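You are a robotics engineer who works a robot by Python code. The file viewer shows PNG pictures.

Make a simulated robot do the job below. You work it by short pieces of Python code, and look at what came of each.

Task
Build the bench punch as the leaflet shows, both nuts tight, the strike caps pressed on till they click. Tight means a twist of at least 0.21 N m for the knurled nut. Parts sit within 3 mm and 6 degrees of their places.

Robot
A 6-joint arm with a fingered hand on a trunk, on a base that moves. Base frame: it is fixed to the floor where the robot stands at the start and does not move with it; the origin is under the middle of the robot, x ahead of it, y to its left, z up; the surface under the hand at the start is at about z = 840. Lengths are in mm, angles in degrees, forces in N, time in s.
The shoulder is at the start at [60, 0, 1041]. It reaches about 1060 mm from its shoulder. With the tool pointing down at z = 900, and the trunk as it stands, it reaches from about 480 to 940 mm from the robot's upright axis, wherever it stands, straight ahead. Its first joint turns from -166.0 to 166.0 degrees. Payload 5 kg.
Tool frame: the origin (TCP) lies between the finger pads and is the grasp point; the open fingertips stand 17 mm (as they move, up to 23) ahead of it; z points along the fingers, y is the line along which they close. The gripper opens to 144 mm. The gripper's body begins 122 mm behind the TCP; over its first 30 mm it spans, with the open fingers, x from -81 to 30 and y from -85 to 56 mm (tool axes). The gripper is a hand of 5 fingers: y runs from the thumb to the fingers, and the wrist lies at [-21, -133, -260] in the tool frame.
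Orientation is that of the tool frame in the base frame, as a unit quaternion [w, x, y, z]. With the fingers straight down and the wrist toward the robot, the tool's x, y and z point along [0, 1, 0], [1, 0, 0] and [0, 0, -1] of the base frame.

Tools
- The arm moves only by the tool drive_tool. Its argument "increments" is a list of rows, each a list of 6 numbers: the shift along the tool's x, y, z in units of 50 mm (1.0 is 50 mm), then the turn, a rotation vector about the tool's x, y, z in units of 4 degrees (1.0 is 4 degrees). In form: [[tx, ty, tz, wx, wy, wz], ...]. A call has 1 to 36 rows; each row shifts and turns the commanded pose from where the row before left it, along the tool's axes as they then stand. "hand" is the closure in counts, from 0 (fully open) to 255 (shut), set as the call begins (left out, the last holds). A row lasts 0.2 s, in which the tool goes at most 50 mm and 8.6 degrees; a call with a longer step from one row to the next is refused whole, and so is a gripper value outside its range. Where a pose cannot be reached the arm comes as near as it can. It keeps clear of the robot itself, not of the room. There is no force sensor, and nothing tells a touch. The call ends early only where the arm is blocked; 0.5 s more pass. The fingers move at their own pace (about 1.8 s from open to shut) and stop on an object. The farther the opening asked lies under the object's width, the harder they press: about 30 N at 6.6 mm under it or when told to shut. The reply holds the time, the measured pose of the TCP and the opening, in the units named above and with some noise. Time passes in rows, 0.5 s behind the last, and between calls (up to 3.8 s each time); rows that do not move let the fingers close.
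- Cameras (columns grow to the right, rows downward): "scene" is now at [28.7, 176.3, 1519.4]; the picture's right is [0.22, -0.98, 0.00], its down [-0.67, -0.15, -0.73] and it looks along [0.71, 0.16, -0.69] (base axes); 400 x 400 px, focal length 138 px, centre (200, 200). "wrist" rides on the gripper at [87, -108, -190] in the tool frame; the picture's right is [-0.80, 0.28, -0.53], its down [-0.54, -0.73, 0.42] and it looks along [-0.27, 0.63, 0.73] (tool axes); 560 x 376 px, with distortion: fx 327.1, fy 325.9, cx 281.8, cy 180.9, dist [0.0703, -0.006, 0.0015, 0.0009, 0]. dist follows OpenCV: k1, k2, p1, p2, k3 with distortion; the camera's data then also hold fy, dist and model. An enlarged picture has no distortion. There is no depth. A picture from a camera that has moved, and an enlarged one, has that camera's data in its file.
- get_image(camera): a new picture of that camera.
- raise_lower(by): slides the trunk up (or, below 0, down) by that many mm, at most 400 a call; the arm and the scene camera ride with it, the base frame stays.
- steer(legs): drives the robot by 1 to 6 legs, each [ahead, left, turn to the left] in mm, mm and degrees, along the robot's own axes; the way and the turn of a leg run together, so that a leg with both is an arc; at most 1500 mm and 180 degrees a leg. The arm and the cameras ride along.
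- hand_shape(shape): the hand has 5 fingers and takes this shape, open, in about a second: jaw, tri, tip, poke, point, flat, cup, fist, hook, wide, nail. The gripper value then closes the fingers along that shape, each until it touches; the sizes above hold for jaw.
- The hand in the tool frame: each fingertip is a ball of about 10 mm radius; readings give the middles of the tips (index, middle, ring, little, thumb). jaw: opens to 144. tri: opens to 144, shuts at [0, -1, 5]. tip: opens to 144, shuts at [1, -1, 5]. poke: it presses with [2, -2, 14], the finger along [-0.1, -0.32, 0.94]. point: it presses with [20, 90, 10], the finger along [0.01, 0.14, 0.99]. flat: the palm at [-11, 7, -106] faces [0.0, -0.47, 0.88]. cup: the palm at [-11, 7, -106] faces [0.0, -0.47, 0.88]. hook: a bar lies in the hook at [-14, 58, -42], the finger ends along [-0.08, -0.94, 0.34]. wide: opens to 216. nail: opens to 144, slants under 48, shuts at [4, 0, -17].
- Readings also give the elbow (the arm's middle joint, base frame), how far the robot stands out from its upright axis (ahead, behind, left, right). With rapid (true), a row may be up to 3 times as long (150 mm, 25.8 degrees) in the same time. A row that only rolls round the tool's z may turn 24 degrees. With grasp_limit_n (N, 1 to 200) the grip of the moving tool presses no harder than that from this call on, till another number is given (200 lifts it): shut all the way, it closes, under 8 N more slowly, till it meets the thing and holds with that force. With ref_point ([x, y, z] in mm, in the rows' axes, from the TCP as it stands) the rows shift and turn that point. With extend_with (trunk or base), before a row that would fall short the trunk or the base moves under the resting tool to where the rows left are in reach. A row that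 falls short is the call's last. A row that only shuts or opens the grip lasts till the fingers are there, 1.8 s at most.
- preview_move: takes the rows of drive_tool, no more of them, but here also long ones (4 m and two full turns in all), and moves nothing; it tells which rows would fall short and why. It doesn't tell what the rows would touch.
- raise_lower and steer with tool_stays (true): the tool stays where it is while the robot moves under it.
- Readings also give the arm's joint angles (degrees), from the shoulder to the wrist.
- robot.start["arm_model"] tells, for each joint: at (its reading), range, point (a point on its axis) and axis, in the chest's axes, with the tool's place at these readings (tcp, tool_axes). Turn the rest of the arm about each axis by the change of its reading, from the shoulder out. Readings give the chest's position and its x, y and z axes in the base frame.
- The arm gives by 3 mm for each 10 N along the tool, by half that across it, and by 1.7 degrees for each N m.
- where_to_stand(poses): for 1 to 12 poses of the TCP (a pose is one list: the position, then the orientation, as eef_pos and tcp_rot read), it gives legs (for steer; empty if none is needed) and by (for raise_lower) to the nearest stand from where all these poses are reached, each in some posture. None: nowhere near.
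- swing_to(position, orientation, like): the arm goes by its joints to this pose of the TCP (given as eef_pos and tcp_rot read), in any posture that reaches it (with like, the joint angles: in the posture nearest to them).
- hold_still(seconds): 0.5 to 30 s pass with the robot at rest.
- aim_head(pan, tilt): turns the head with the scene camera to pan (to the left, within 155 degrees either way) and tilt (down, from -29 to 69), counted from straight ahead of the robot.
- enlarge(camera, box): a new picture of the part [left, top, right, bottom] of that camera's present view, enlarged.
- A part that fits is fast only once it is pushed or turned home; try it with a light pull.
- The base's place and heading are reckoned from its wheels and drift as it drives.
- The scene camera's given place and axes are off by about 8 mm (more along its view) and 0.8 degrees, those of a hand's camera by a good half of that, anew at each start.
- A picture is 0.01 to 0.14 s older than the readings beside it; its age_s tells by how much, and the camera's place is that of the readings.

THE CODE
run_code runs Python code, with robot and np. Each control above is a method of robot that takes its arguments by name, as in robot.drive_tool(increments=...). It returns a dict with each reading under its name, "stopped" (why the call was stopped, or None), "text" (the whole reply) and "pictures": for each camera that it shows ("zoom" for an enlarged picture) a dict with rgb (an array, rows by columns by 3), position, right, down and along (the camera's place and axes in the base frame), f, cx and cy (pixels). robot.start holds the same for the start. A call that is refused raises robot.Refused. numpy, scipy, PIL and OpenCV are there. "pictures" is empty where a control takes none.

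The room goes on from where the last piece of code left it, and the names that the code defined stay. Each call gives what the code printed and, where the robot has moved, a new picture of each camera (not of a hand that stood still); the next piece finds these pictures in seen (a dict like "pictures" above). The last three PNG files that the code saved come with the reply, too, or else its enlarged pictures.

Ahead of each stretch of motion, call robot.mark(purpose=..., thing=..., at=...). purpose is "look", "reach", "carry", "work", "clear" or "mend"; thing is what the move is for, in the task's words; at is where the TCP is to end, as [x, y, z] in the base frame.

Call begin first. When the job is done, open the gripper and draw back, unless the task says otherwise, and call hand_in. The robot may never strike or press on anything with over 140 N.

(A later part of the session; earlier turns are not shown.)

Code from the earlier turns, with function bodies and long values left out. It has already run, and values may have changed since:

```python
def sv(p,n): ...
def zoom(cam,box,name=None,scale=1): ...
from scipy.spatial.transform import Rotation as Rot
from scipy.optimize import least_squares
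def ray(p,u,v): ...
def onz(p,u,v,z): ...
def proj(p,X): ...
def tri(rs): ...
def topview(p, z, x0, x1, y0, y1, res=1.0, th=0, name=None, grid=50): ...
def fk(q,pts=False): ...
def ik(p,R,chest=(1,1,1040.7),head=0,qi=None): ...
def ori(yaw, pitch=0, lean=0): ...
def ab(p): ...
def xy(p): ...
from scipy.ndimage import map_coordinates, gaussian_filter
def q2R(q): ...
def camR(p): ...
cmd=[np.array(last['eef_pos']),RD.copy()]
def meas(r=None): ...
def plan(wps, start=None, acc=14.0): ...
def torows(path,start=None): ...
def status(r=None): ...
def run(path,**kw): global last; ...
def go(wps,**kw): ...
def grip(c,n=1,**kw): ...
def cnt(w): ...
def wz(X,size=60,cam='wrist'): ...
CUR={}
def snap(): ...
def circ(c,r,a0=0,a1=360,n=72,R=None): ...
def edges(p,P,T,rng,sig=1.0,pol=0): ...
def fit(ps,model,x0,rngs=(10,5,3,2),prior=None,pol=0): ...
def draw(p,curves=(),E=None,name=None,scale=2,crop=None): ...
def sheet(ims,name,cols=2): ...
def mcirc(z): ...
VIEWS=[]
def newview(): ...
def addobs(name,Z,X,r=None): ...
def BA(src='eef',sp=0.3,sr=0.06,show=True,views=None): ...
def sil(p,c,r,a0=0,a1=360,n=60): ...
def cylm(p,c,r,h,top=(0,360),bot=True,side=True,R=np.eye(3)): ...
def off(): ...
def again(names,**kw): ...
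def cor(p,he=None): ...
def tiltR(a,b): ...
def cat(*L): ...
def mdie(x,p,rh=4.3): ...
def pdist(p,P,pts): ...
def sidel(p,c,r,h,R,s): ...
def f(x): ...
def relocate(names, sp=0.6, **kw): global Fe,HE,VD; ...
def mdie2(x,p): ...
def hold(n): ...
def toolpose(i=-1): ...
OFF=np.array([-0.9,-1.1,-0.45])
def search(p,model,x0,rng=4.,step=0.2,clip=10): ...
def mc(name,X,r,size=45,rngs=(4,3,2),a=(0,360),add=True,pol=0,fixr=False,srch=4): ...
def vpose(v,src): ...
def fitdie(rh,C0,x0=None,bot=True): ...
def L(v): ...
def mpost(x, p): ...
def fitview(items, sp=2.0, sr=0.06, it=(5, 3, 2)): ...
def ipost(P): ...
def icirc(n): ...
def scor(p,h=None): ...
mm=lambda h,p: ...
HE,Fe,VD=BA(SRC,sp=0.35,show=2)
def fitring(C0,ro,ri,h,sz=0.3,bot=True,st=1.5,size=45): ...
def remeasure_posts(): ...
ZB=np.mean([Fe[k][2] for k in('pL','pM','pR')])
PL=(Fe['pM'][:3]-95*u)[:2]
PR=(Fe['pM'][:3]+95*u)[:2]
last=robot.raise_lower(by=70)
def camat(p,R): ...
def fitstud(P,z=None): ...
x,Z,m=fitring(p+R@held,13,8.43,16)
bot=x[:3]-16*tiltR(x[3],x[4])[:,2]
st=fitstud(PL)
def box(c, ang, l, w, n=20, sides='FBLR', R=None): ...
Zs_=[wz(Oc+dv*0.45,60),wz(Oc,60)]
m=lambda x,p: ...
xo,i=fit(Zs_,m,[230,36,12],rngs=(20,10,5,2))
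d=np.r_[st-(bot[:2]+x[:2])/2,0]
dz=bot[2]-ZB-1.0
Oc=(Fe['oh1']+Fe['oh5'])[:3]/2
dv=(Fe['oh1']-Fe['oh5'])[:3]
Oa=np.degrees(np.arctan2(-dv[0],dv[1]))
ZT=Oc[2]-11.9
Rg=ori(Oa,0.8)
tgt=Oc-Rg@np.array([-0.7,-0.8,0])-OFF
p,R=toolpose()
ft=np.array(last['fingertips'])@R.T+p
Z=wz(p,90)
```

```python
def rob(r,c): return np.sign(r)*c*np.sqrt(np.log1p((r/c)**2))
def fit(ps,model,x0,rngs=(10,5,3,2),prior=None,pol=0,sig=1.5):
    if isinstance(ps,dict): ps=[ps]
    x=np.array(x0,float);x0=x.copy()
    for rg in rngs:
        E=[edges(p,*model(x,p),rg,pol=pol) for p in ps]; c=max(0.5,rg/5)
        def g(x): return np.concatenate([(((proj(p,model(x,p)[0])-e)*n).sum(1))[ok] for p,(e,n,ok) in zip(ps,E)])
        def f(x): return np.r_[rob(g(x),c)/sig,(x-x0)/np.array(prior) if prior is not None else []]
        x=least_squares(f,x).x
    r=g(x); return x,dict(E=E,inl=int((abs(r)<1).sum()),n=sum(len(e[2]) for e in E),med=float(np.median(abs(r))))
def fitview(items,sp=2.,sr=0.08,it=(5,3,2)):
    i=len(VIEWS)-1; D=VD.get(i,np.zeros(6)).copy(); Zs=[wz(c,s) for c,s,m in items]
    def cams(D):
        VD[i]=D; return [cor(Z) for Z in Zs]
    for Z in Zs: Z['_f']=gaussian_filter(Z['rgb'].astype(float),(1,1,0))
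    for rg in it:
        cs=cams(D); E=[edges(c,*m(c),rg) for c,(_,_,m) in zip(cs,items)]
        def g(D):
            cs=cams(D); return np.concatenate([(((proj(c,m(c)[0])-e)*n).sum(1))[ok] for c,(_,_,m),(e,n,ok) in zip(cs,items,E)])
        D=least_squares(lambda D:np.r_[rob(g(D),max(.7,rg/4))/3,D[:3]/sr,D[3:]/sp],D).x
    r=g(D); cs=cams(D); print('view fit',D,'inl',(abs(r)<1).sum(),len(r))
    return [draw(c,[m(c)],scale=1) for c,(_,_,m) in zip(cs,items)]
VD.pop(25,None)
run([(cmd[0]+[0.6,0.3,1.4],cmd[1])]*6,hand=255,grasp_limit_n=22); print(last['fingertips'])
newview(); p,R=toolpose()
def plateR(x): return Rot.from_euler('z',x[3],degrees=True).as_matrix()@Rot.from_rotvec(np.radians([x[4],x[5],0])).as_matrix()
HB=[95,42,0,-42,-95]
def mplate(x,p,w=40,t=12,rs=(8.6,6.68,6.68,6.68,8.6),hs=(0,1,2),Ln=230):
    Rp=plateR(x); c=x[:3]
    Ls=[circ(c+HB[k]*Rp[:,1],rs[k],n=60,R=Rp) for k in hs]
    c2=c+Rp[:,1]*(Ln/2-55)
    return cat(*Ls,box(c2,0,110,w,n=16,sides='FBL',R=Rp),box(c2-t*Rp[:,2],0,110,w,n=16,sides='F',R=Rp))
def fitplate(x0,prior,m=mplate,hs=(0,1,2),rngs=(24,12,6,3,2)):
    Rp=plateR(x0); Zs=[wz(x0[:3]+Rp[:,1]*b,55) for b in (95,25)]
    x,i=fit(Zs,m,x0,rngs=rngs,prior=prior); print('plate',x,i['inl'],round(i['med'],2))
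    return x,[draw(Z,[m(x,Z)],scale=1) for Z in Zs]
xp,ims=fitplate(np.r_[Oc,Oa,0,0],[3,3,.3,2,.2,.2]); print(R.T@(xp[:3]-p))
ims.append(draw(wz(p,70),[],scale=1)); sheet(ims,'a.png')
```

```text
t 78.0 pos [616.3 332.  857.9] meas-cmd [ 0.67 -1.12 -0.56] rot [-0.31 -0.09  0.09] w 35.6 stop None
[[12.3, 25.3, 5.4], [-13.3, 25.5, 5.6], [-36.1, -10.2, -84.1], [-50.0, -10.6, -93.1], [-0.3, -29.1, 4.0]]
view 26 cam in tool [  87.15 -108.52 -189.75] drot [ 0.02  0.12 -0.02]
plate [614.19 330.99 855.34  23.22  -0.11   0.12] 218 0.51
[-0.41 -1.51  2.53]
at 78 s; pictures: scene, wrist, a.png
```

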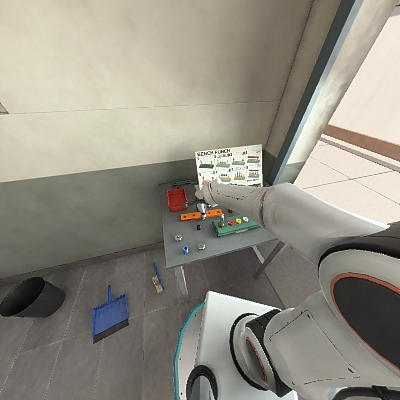

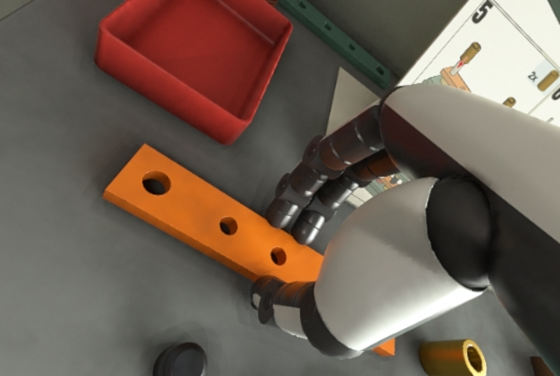

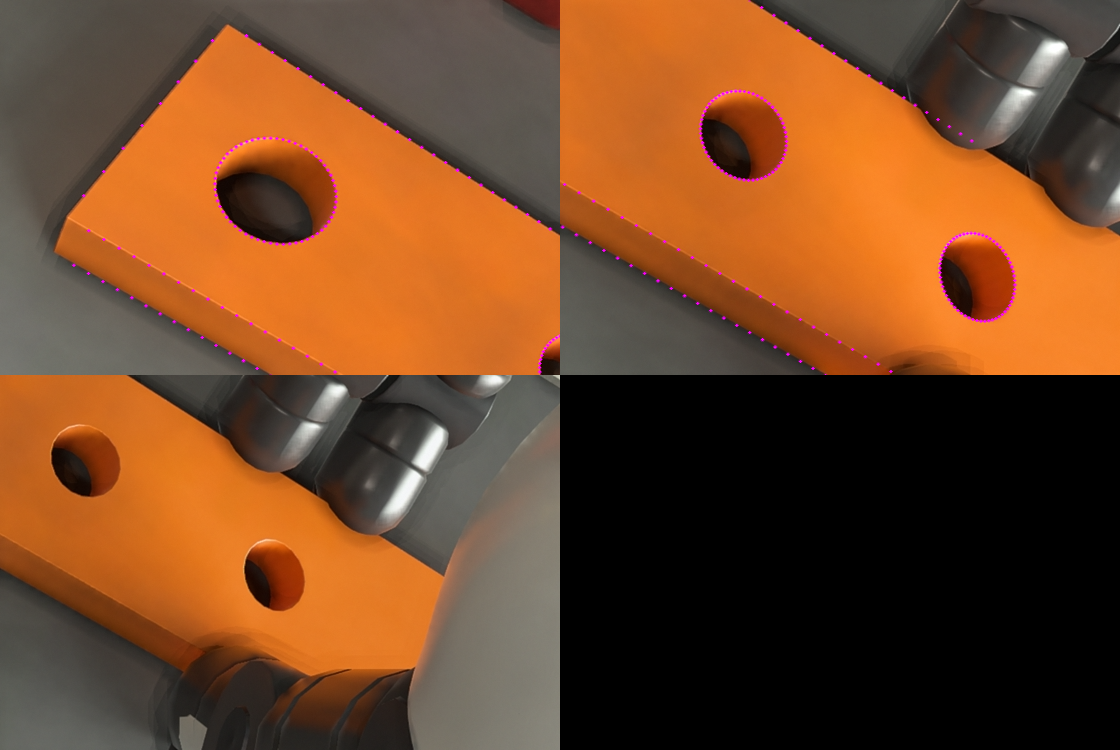

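```python
def rel(xp):
    p,R=toolpose(); return R.T@(xp[:3]-p),R.T@plateR(xp)
def unrel(h):
    p,R=toolpose(); Rp=R@h[1]; yaw=np.degrees(np.arctan2(-Rp[0,1],Rp[1,1])); t=np.degrees(Rot.from_matrix(Rot.from_euler('z',-yaw,degrees=True).as_matrix()@Rp).as_rotvec())
    return np.r_[p+R@h[0],yaw,t[0],t[1]]
hp=rel(xp)
BA_=np.degrees(np.arctan2(*( (PL-PR)*[-1,1]))); print(BA_)
robot.mark(purpose='carry',thing='orange plate',at=L([*(PL+PR)/2,ZB+31]))
go([(cmd[0]+[0,0,28],None,8)]); print(last['fingertips'])
newview(); p,R=toolpose(); x0=unrel(hp); print(x0,p-cmd[0]-OFF)
xp,ims=fitplate(x0,[3,3,1,2,3,3]); hp=rel(xp); print(hp[0])
ims.append(draw(wz(p,70),[],scale=1)); ims.append(draw(wz(p,120,'scene'),[],scale=1)); sheet(ims,'a.png')
```

```text
27.376632684007422
t 79.3 pos [614.8 332.  887.7] meas-cmd [-0.83 -1.12  1.24] rot [-0.15 -0.06 -0.  ] w 12.6 stop None
[[11.7, 19.7, 5.2], [-12.1, 15.6, 6.4], [-36.6, -10.8, -79.1], [-51.3, -11.5, -87.7], [0.8, -17.8, 3.8]]
view 27 cam in tool [  86.8  -108.01 -188.16] drot [-0.1   0.1   0.09]
[613.67 330.93 883.8   23.23  -0.06   0.12] [ 0.13 -0.13  0.33]
plate [613.49 329.43 883.47  23.69   0.54  -1.36] 31 0.84
[-1.7  -2.28  2.86]
at 80 s; pictures: scene, wrist, a.png
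```

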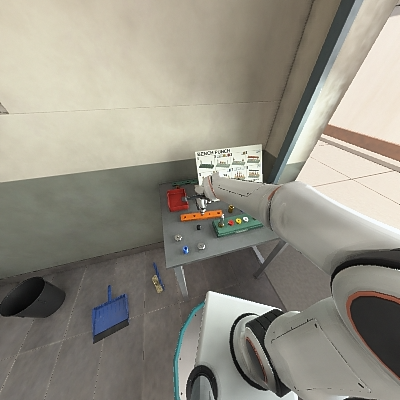

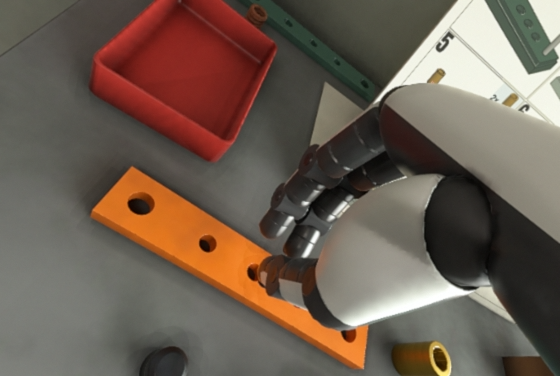

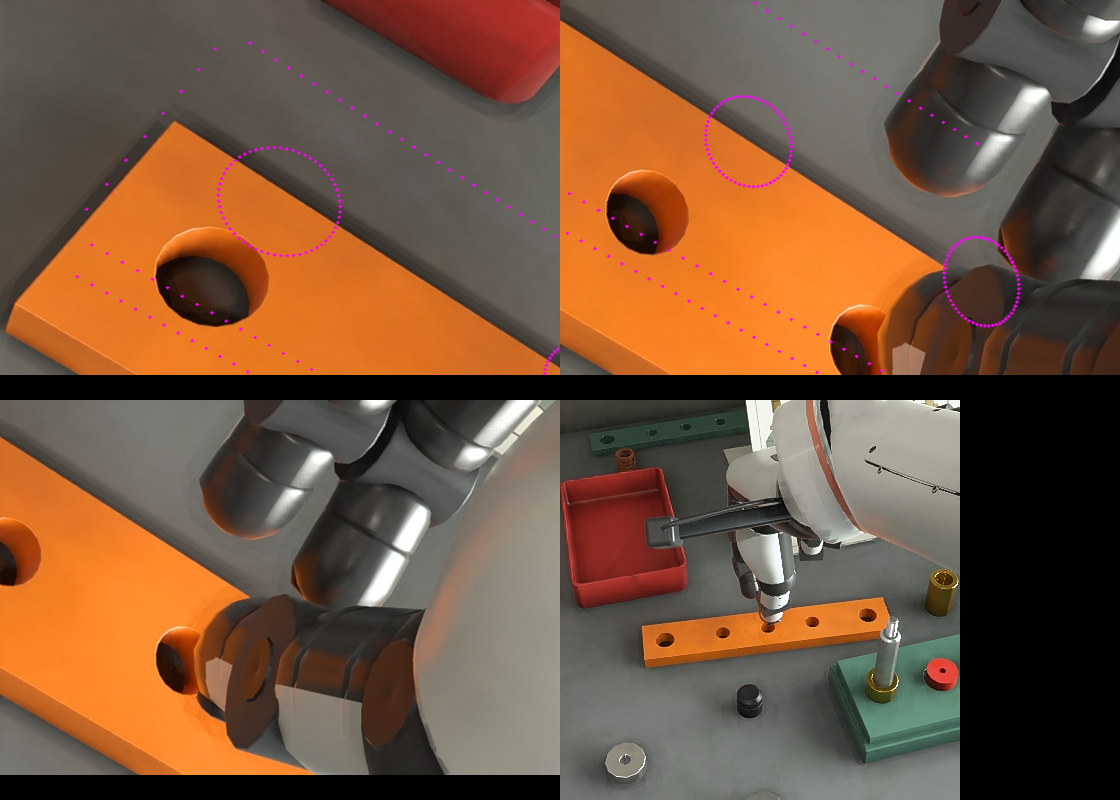

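```python
robot.mark(purpose='mend',thing='orange plate',at=L([*cmd[0][:2],858]))
last=robot.hand_shape(shape='nail'); print(last['fingertips'],last['width'])
grip(cnt(49),1); print(last['fingertips'])
newview(); IMS=[]; p,R=toolpose()
xp,ims=fitplate(np.r_[Oc,Oa,0,0],[3,3,.3,2,.2,.2]); print(R.T@(xp[:3]-p))
ft=np.array(last['fingertips'])@R.T+p
Z=wz(p-[0,0,-5],100); draw(Z,[sil(Z,f,10,n=24) for f in ft],name='a.png',scale=2); draw(wz(p,120,'scene'),[],name='b.png',scale=2); sheet(ims,'c.png')
```

```text
[[2.4, 78.7, 5.3], [-13.4, -7.4, -63.1], [-36.6, -10.8, -79.1], [-51.3, -11.5, -87.7], [1.0, -81.1, 4.4]] 138.0
t 82.3 pos [614.8 332.  887.4] meas-cmd [-0.83 -1.12  0.94] rot [-0.31 -0.09  0.16] w 49.7 stop None
[[1.5, 34.1, -14.6], [-13.2, -4.7, -67.0], [-36.6, -10.8, -79.1], [-51.3, -11.5, -87.7], [0.4, -36.3, -16.0]]
view 28 cam in tool [  86.59 -107.87 -188.44] drot [ 0.04  0.15 -0.06]
plate [611.38 331.12 855.6   23.91  -0.04   0.02] 92 0.83
[ 0.82 -3.82 30.58]
at 82 s; pictures: scene, wrist, a.png, b.png, c.png
```

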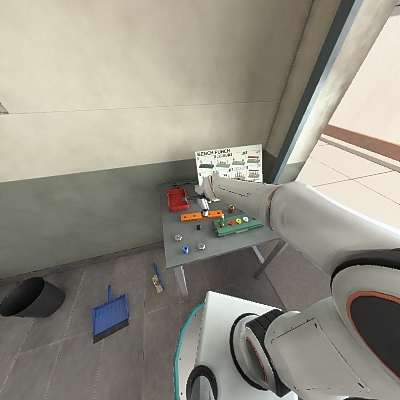

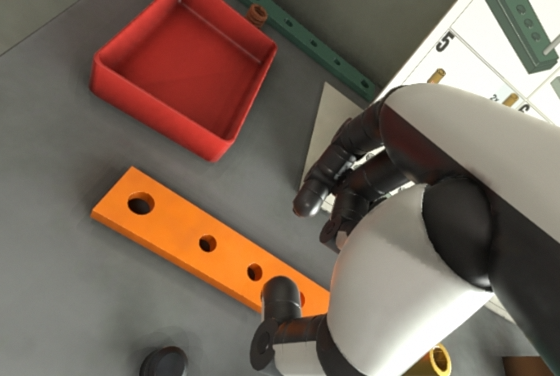

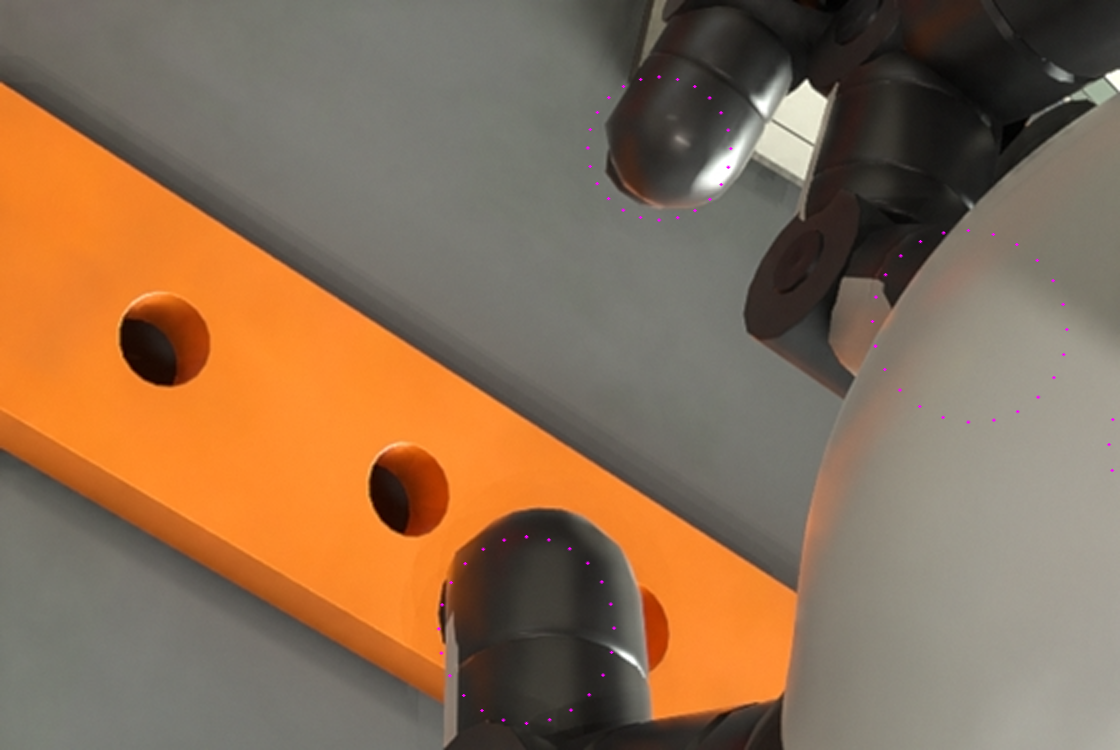

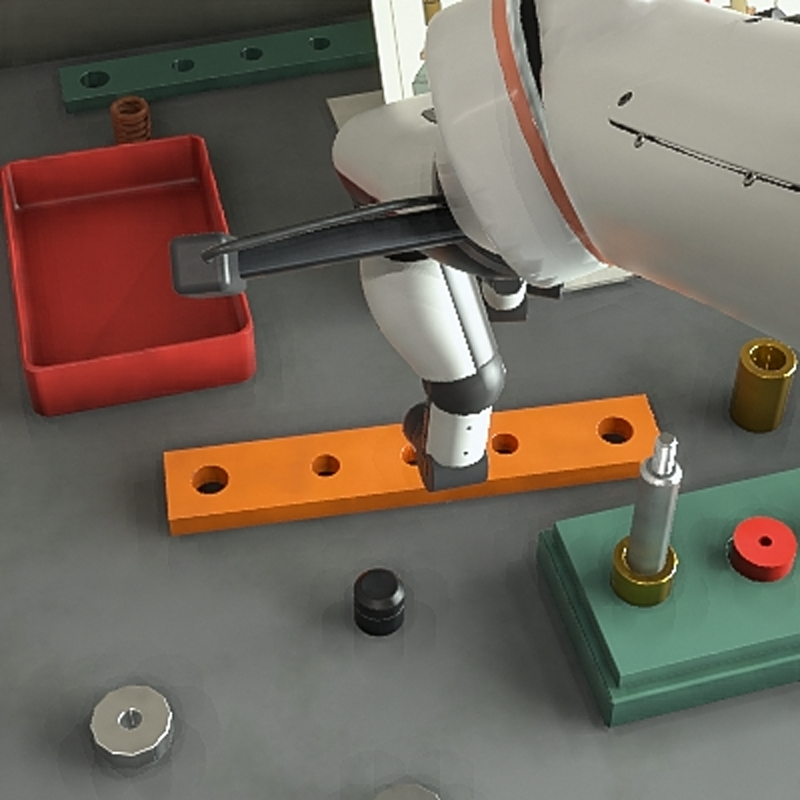

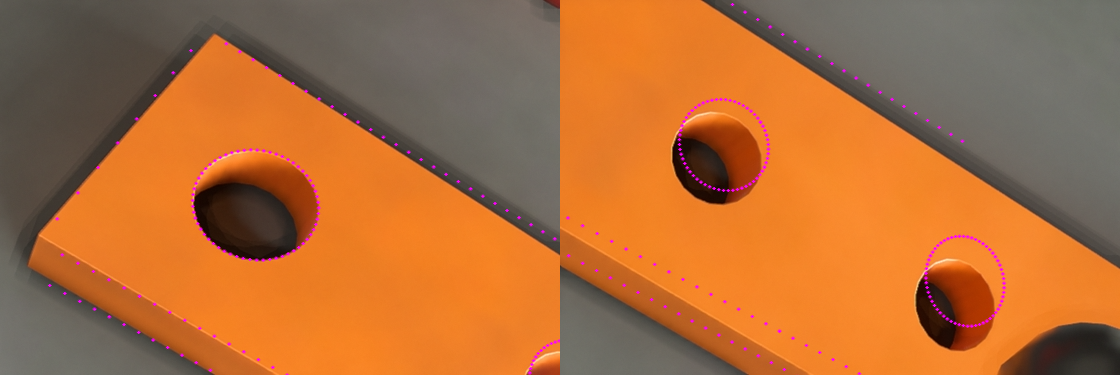

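```python
IMS=[]
h1,_=mc('x',xp[:3]+plateR(xp)[:,1]*95,8.6,add=False); h3,_=mc('x',xp[:3]+[-2,-1,0],6.68,add=False,srch=5)
dv=h1-h3; xp,ims=fitplate(np.r_[h3,np.degrees(np.arctan2(-dv[0],dv[1])),0,0],[3,3,.3,2,.1,.1],rngs=(6,3,2)); print(R.T@(xp[:3]-p))
Z1=wz(ft[0],40); Z2=wz(ft[4],40); 
sheet([draw(Z1,[],scale=1.5),draw(Z2,[],scale=1.5)],'a.png',1); sheet(ims,'b.png')
draw(wz(ft[4],30,'scene'),[],name='c.png',scale=2.5);
```

```text
x [572.84 417.96 855.53] r 8.56 58 / 72 0.33
x [607.46 329.6  855.6 ] r 6.58 70 / 72 0.28
plate [607.75 329.6  855.29  21.53  -0.02   0.02] 236 0.72
[ 0.87 -7.76 30.84]
at 82 s; pictures: a.png, b.png, c.png
```

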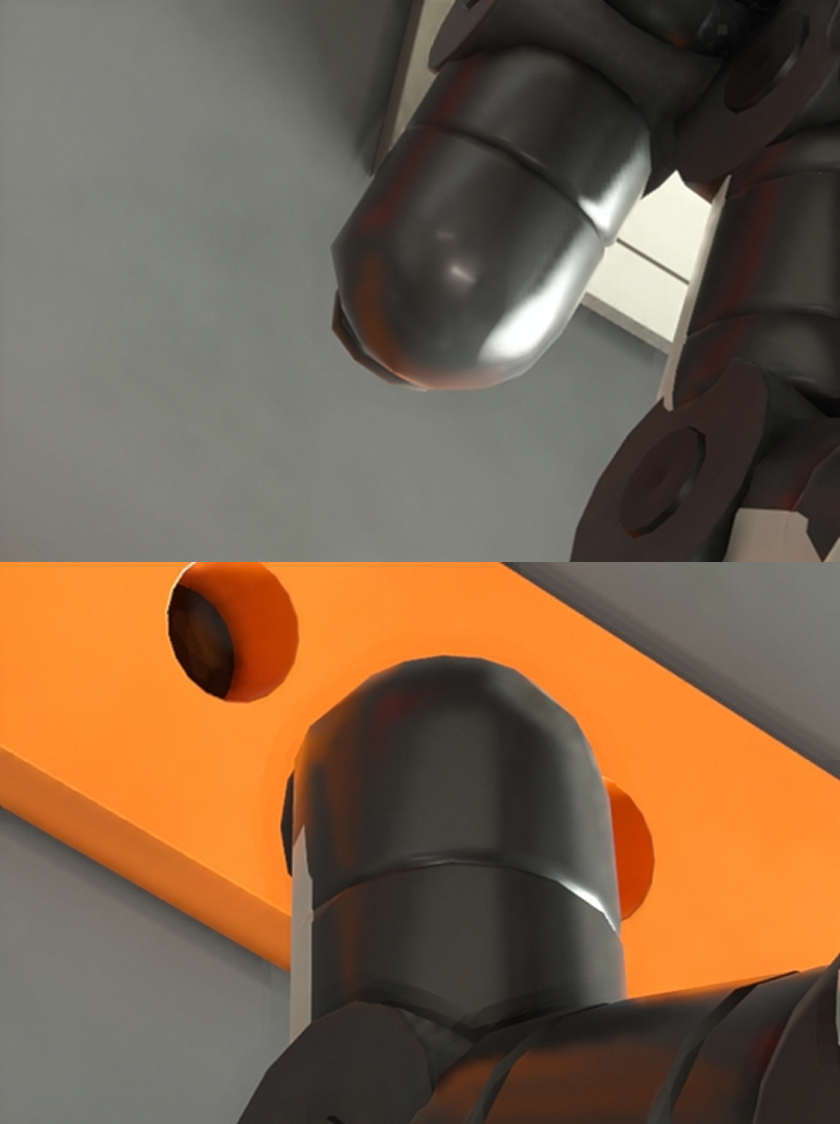

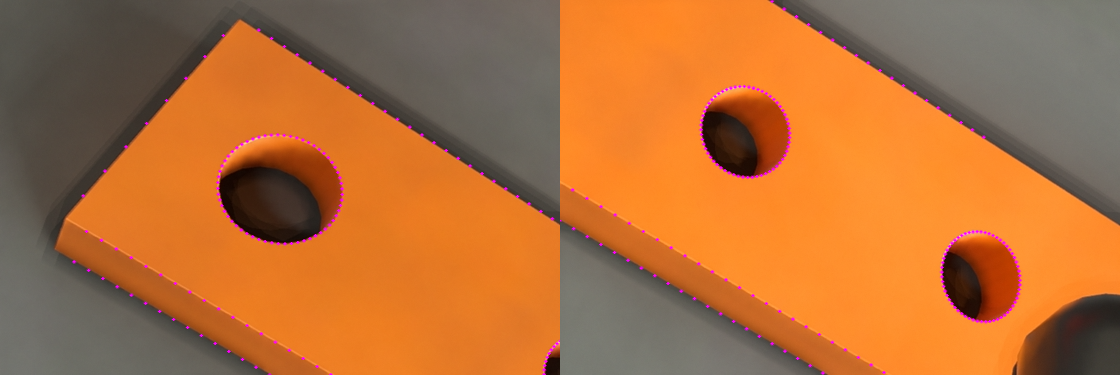

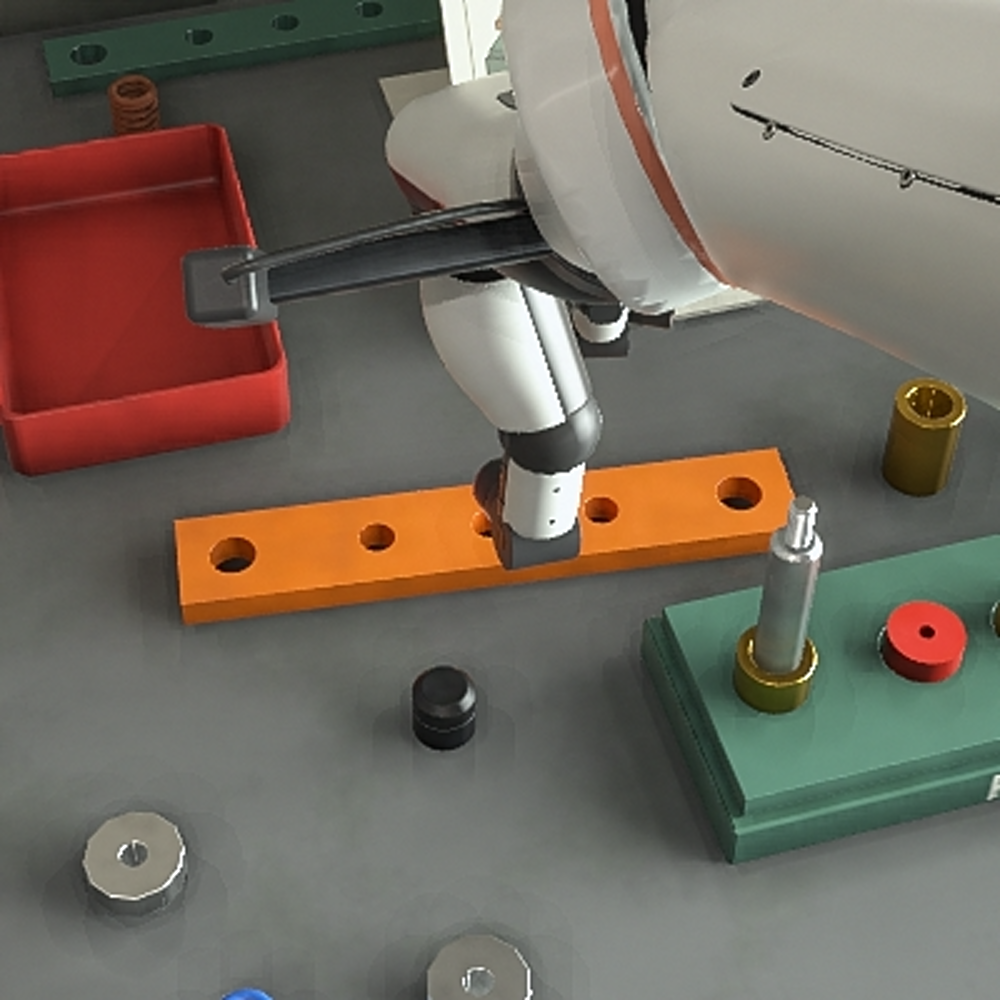

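```python
ZS=scor(wz(ft[4],30,'scene')); Zw=wz(p+R@np.array([10,-55,-20]),75)
draw(Zw,[],name='a.png',scale=2)
for x_ in(8,12,16):
    o,d=ray(cor(CUR['wrist']),262,349); o=R.T@(o-p);d=R.T@d; print(o+d*(x_-o[0])/d[0])
for uv in((503,568),(578,556)):
    o,d=ray(ZS,uv[0]/2.5,uv[1]/2.5); o=R.T@(o-p);d=R.T@d; print([ (o+d*(z_-o[2])/d[2]).round(0) for z_ in(-20,-12,-5)])
IMS=[]
Z=wz((523.7,327,855),45); draw(Z,[cylm(Z,(523.7,327,864),11,20)],name='b.png',scale=1.5);
```

```text
[  8.   -68.67 -30.57]
[ 12.   -70.51 -38.33]
[ 16.   -72.36 -46.09]
[array([  9., -69., -20.]), array([  8., -63., -12.]), array([  7., -57.,  -5.])]
[array([-16., -69., -20.]), array([-18., -63., -12.]), array([-20., -57.,  -5.])]
at 82 s; pictures: a.png, b.png
```

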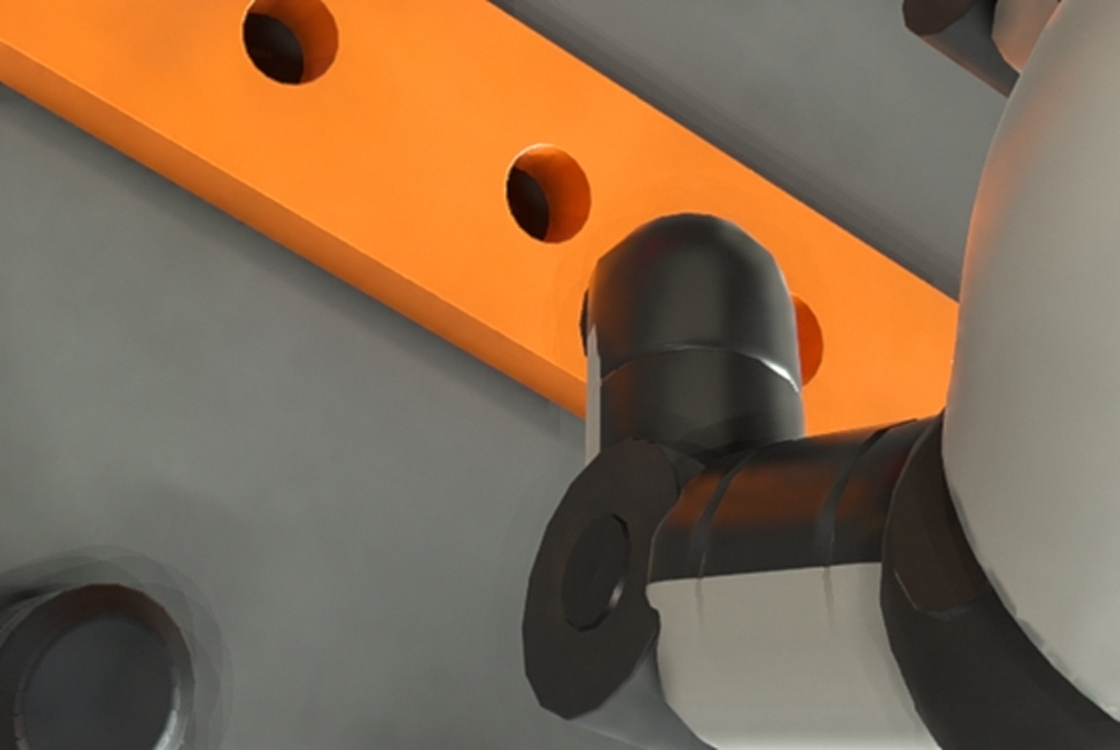

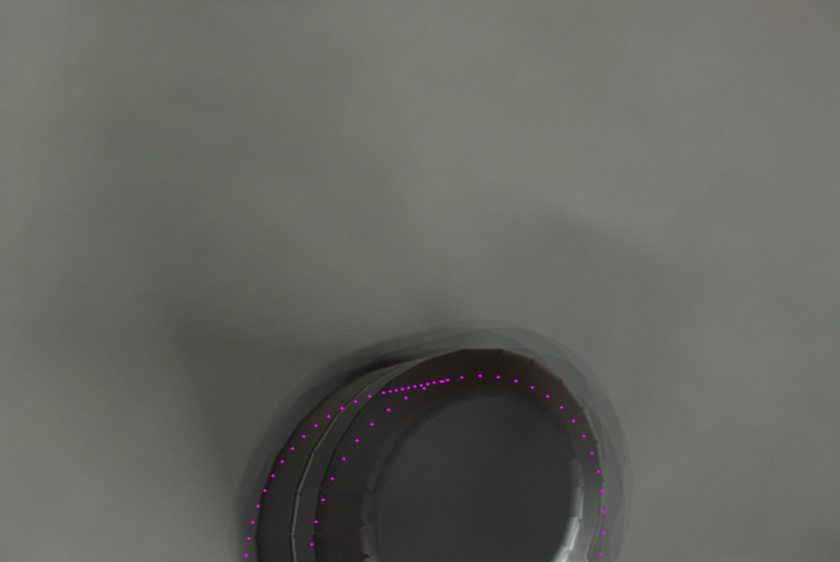

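```python
Rg=ori(xp[3],0); tgt=xp[:3]-Rg@np.array([1.0,0,0])-OFF; tgt[2]=836.8-OFF[2]; xp0=xp.copy()
robot.mark(purpose='mend',thing='orange plate',at=L(tgt))
go([(np.r_[tgt[:2],866],Rg,15,6),(tgt+[0,0,6],Rg,10,0),(tgt,Rg,3)])
print(last['fingertips'])
newview(); IMS=[]
def iplate(x,b,**kw): x=x.copy(); return (x[:3]+plateR(x)[:,1]*b,55,lambda p:mplate(x,p,**kw))
ims=fitview([iplate(xp0,95),iplate(xp0,25)],it=(24,12,6,3,2))
p,R=toolpose(); print('tool-cmd',p-cmd[0]-OFF,p,R.T@(xp0[:3]-p))
draw(wz(p+[0,0,12],80),[],name='a.png',scale=2); sheet(ims,'b.png')
```

```text
t 84.1 pos [609.2 328.1 837.3] meas-cmd [ 0.19 -1.67  0.05] rot [-0.28  0.19 -0.02] w 48.9 stop None
[[1.6, 34.4, -14.8], [-13.2, -4.7, -67.0], [-36.6, -10.8, -79.1], [-51.3, -11.5, -87.7], [1.8, -35.3, -15.9]]
view 29 cam in tool [  87.75 -109.6  -189.96] drot [0.12 0.11 0.1 ]
view fit [-0.01 -0.01  0.03  0.04 -0.82  0.08] inl 241 325
tool-cmd [ 0.17 -0.9   0.35] [608.29 327.77 837.15] [  1.88   0.06 -18.14]
at 84 s; pictures: scene, wrist, a.png, b.png
```

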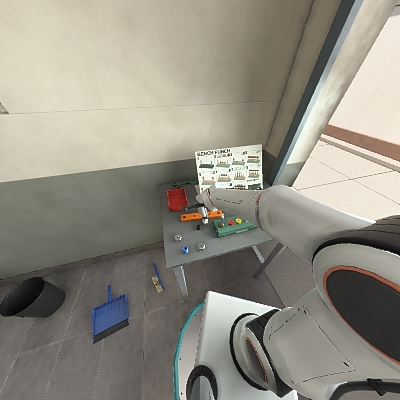

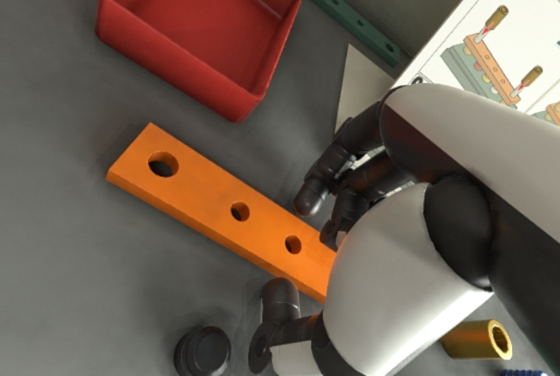

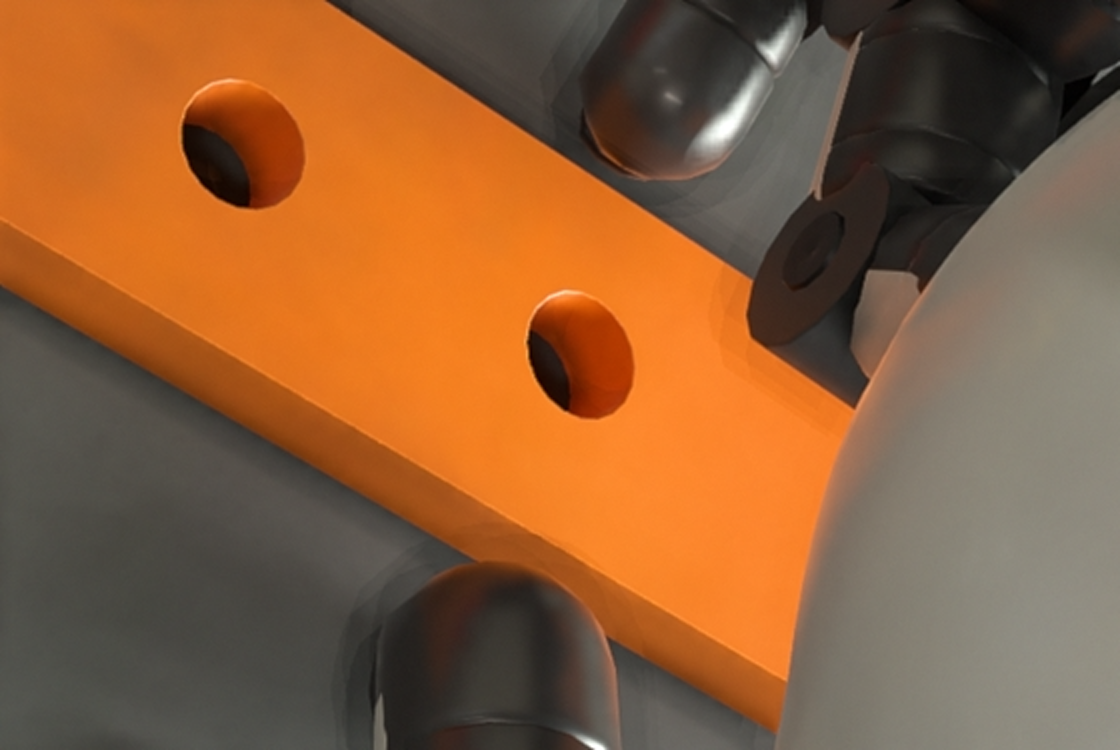

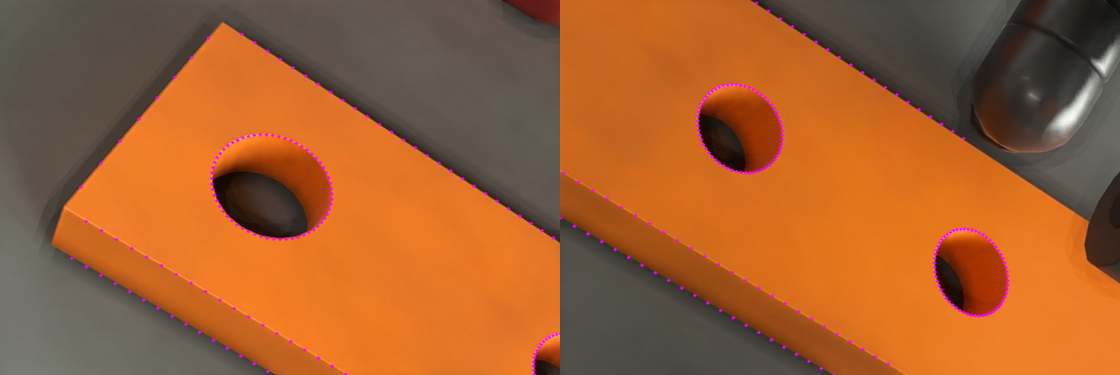

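```python
go([(cmd[0]-[0,0,1.6],None,2)]); 
grip(255,2,grasp_limit_n=12); print(last['fingertips'])
newview(); p,R=toolpose(); xp,ims=fitplate(xp0,[3,3,.3,2,.2,.2],rngs=(16,8,4,2)); hp=rel(xp); print(hp[0],p-cmd[0]-OFF)
draw(wz(p+[0,0,12],80),[],name='a.png',scale=2);
```

```text
t 84.8 pos [610.2 329.8 836.1] meas-cmd [1.19 0.03 0.45] rot [-0.28  0.19  0.08] w 49.2 stop None
t 86.2 pos [610.3 328.1 834.1] meas-cmd [ 1.29 -1.67 -1.55] rot [-0.28  0.19 -0.02] w 34.5 stop None
[[3.2, 26.2, -15.9], [-12.7, -5.1, -75.9], [-36.2, -9.5, -85.9], [-51.4, -10.6, -94.0], [2.3, -30.2, -18.6]]
view 30 cam in tool [  87.68 -108.88 -189.96] drot [-0.05  0.06  0.01]
plate [607.5  329.94 855.41  21.67  -0.07   0.15] 217 0.46
[  1.89  -0.94 -20.71] [ 0.86 -0.27 -0.5 ]
at 86 s; pictures: scene, wrist, a.png
```

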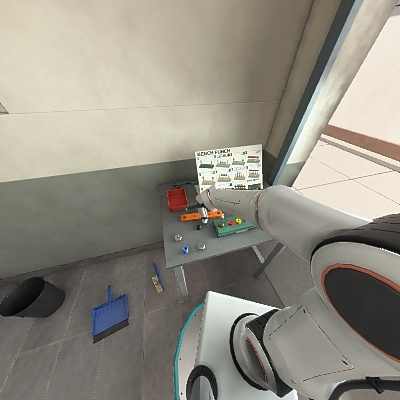

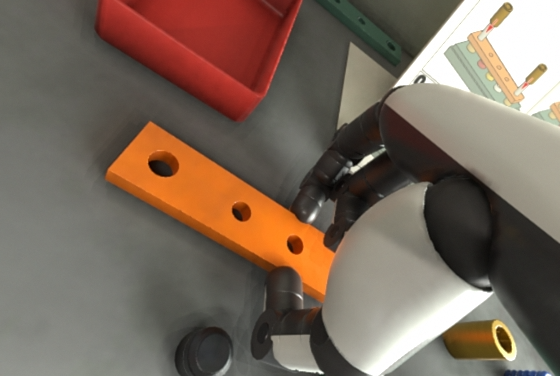

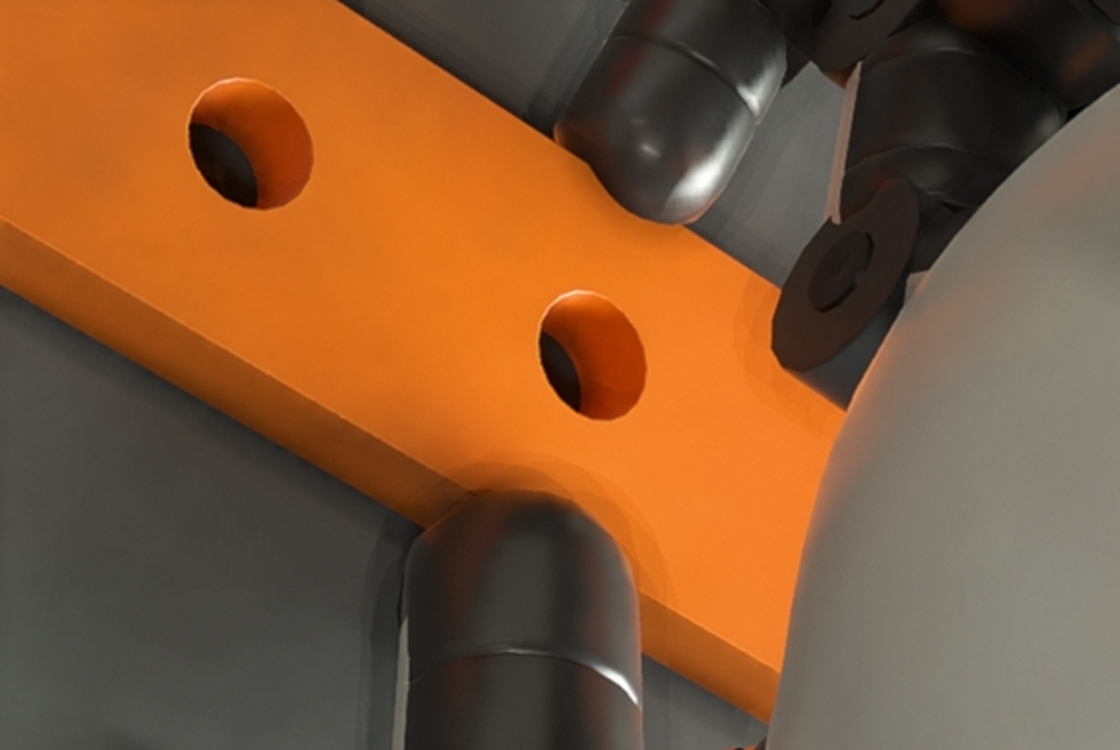

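```python
robot.mark(purpose='carry',thing='orange plate',at=L([*(PL+PR)/2,ZB+8]))
go([(cmd[0]+[0,0,12],None,4)]); print(last['fingertips'])
newview(); p,R=toolpose(); x0=unrel(hp); print(x0,p-cmd[0]-OFF)
xp,ims=fitplate(x0,[3,3,1,2,3,3]); print(rel(xp)[0])
ims.append(draw(wz(p+[0,0,15],70),[],scale=1)); ims.append(draw(wz(p,120,'scene'),[],scale=1)); sheet(ims,'a.png')
```

```text
t 87.4 pos [609.2 327.8 847.7] meas-cmd [ 0.19 -1.97  0.05] rot [-0.28  0.19 -0.02] w 33.5 stop None
[[3.2, 26.2, -15.9], [-13.1, -2.7, -83.2], [-36.0, -7.0, -93.0], [-52.0, -7.9, -100.5], [2.1, -30.0, -16.4]]
view 31 cam in tool [  87.76 -109.59 -188.56] drot [0.06 0.07 0.14]
[606.76 329.88 867.76  21.79   0.04   0.12] [ 0.12 -0.29 -0.15]
plate [606.41 329.63 866.89  21.58   0.2   -1.28] 232 0.42
[  1.79  -1.35 -19.84]
at 87 s; pictures: scene, wrist, a.png
```

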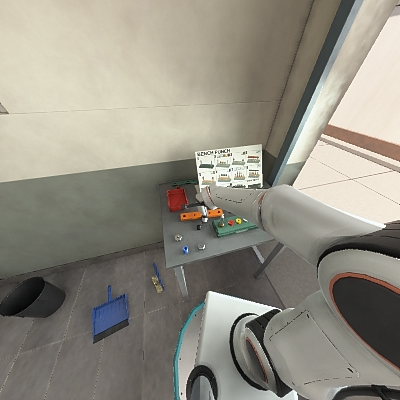

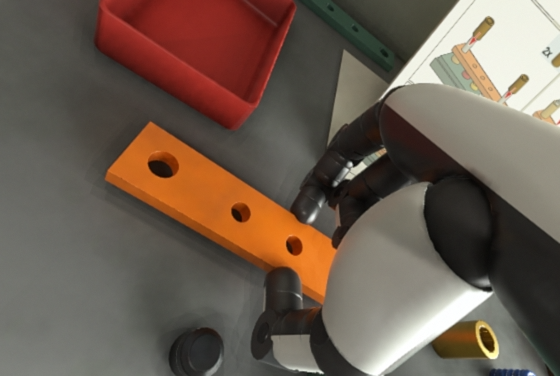

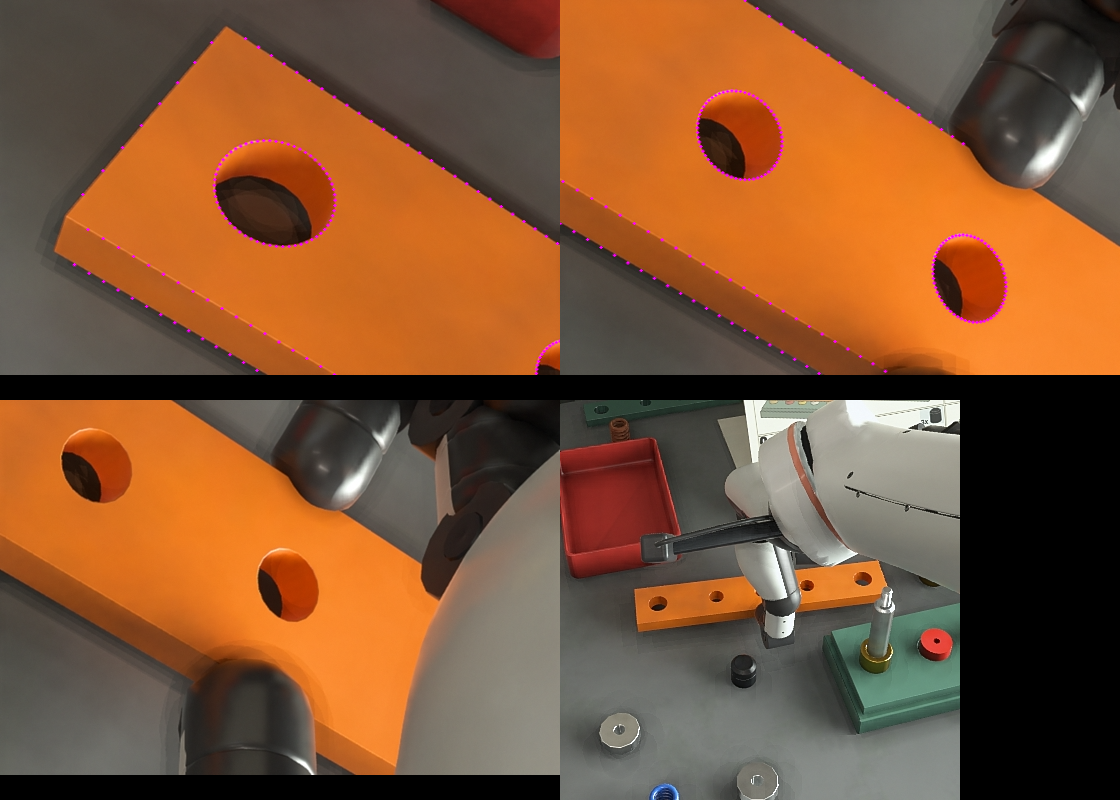

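```python
hp=rel(xp); p,R=toolpose()
def toolfor(h,c,yaw,lev=1.0):
    # commanded pose that puts the held plate's top middle at c, level, with this heading
    p,R=toolpose(); x=unrel(h); Rw=plateR(np.r_[0,0,0,yaw,x[4]*(1-lev),x[5]*(1-lev)]); dR=Rw@plateR(x).T
    return np.array(c)-dR@R@h[0]-OFF, dR@cmd[1]
MID=(PL+PR)/2
hov,Rp=toolfor(hp,np.r_[MID,ZB+73.3+3+12],BA_)
go([(np.r_[cmd[0][:2],975],cmd[1],22,20),(np.r_[hov[:2],975],Rp,25,8),(hov+[0,0,22],Rp,12)])
print(last['fingertips'])
newview(); p,R=toolpose()
ims=fitview([ipost(PL)],it=(10,6,3,2),sp=0.6); p,R=toolpose(); x0=unrel(hp); print(x0,p-cmd[0]-OFF)
xp,i2=fitplate(x0,[3,3,1,2,3,3],rngs=(12,6,3,2)); print(rel(xp)[0],MID,BA_)
sheet(ims+i2+[draw(wz(p,150,'scene'),[],scale=1)],'a.png')
```

```text
t 90.8 pos [590.9 134.3 964.7] meas-cmd [ 0.13 -1.26  0.07] rot [0.26 0.34 0.16] w 33.5 stop None
[[3.2, 26.2, -15.9], [-13.1, -2.7, -83.2], [-36.0, -7.0, -93.0], [-52.0, -7.9, -100.5], [2.1, -30.0, -16.4]]
view 32 cam in tool [  88.13 -109.14 -189.5 ] drot [-0.02 -0.01  0.1 ]
view fit [-0.01 -0.01 -0.    0.14 -0.08  0.06] inl 36 57
[588.7  135.59 984.35  27.51   0.47  -0.16] [ 0.39 -0.02  0.3 ]
plate [588.63 135.47 983.81  27.28   0.33  -0.42] 270 0.38
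[  1.72  -1.46 -19.3 ] [588.29 135.78] 27.376632684007422
at 91 s; pictures: scene, wrist, a.png
```

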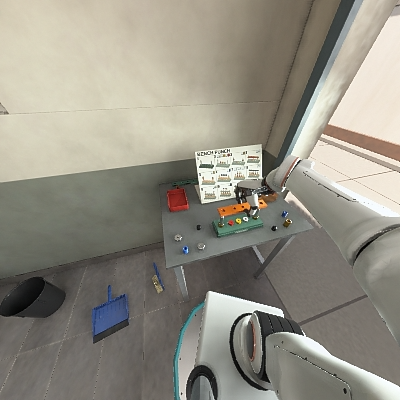

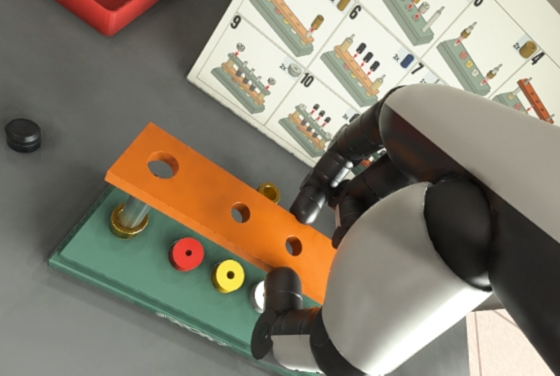

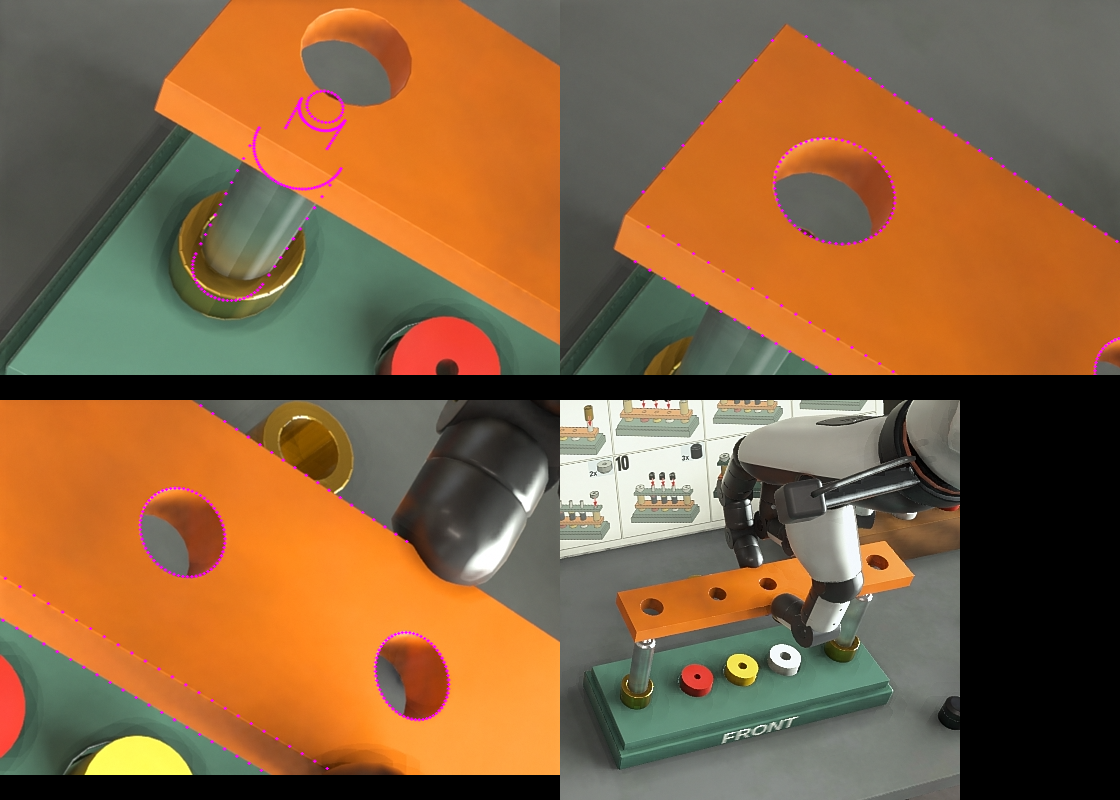

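```python
hp=rel(xp)
ims=fitview([icirc('rS'),icirc('yS')],it=(6,3,2),sp=0.6); xp=unrel(hp); print(xp,MID,BA_,Fe['rS'],Fe['yS'])
MID=Fe['pM'][:2].copy(); u=(Fe['pR']-Fe['pL'])[:3]; u[2]=0; u/=np.linalg.norm(u); print(MID,np.degrees(np.arctan2(u[0],-u[1])))
p,R=toolpose(); e=p-cmd[0]-OFF
t1,Rp=toolfor(hp,np.r_[MID,ZB+73.3+12-6],BA_); t1=t1-e; print(t1-cmd[0])
go([(t1+[0,0,12],Rp,10,0),(t1,Rp,4)])
newview(); ims=fitview([icirc('rS'),icirc('yS')],it=(10,6,3,2),sp=1); p,R=toolpose(); x0=unrel(hp); print(x0,p-cmd[0]-OFF)
xp,i2=fitplate(x0,[3,3,1,2,3,3],rngs=(12,6,3,2)); print(rel(xp)[0])
sheet(ims+i2+[draw(wz(p,150,'scene'),[],scale=1.4)],'a.png')
```

```text
view fit [ 0.04 -0.03  0.01  0.44  0.29 -0.16] inl 139 141
[589.   136.   983.62  27.3    0.35  -0.46] [588.29 135.78] 27.376632684007422 [569.6  172.71 883.12  13.  ] [589.48 136.08 882.87  13.01]
[588.74 135.94] 27.449564878533675
[ -0.34  -0.23 -30.58]
t 92.4 pos [591.4 132.7 934.2] meas-cmd [ 0.97 -2.63  0.15] rot [ 0.16 -0.06  0.09] w 33.5 stop None
view 33 cam in tool [  88.62 -108.98 -189.7 ] drot [ 0.08  0.01 -0.05]
view fit [ 0.02 -0.01  0.01  0.45  0.59 -0.07] inl 92 109
[588.93 135.66 953.15  27.16  -0.19  -0.31] [1.08 0.22 0.23]
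plate [588.86 135.82 953.1   27.17  -0.29  -0.43] 257 0.36
[  1.9   -1.45 -19.25]
at 92 s; pictures: scene, wrist, a.png
```

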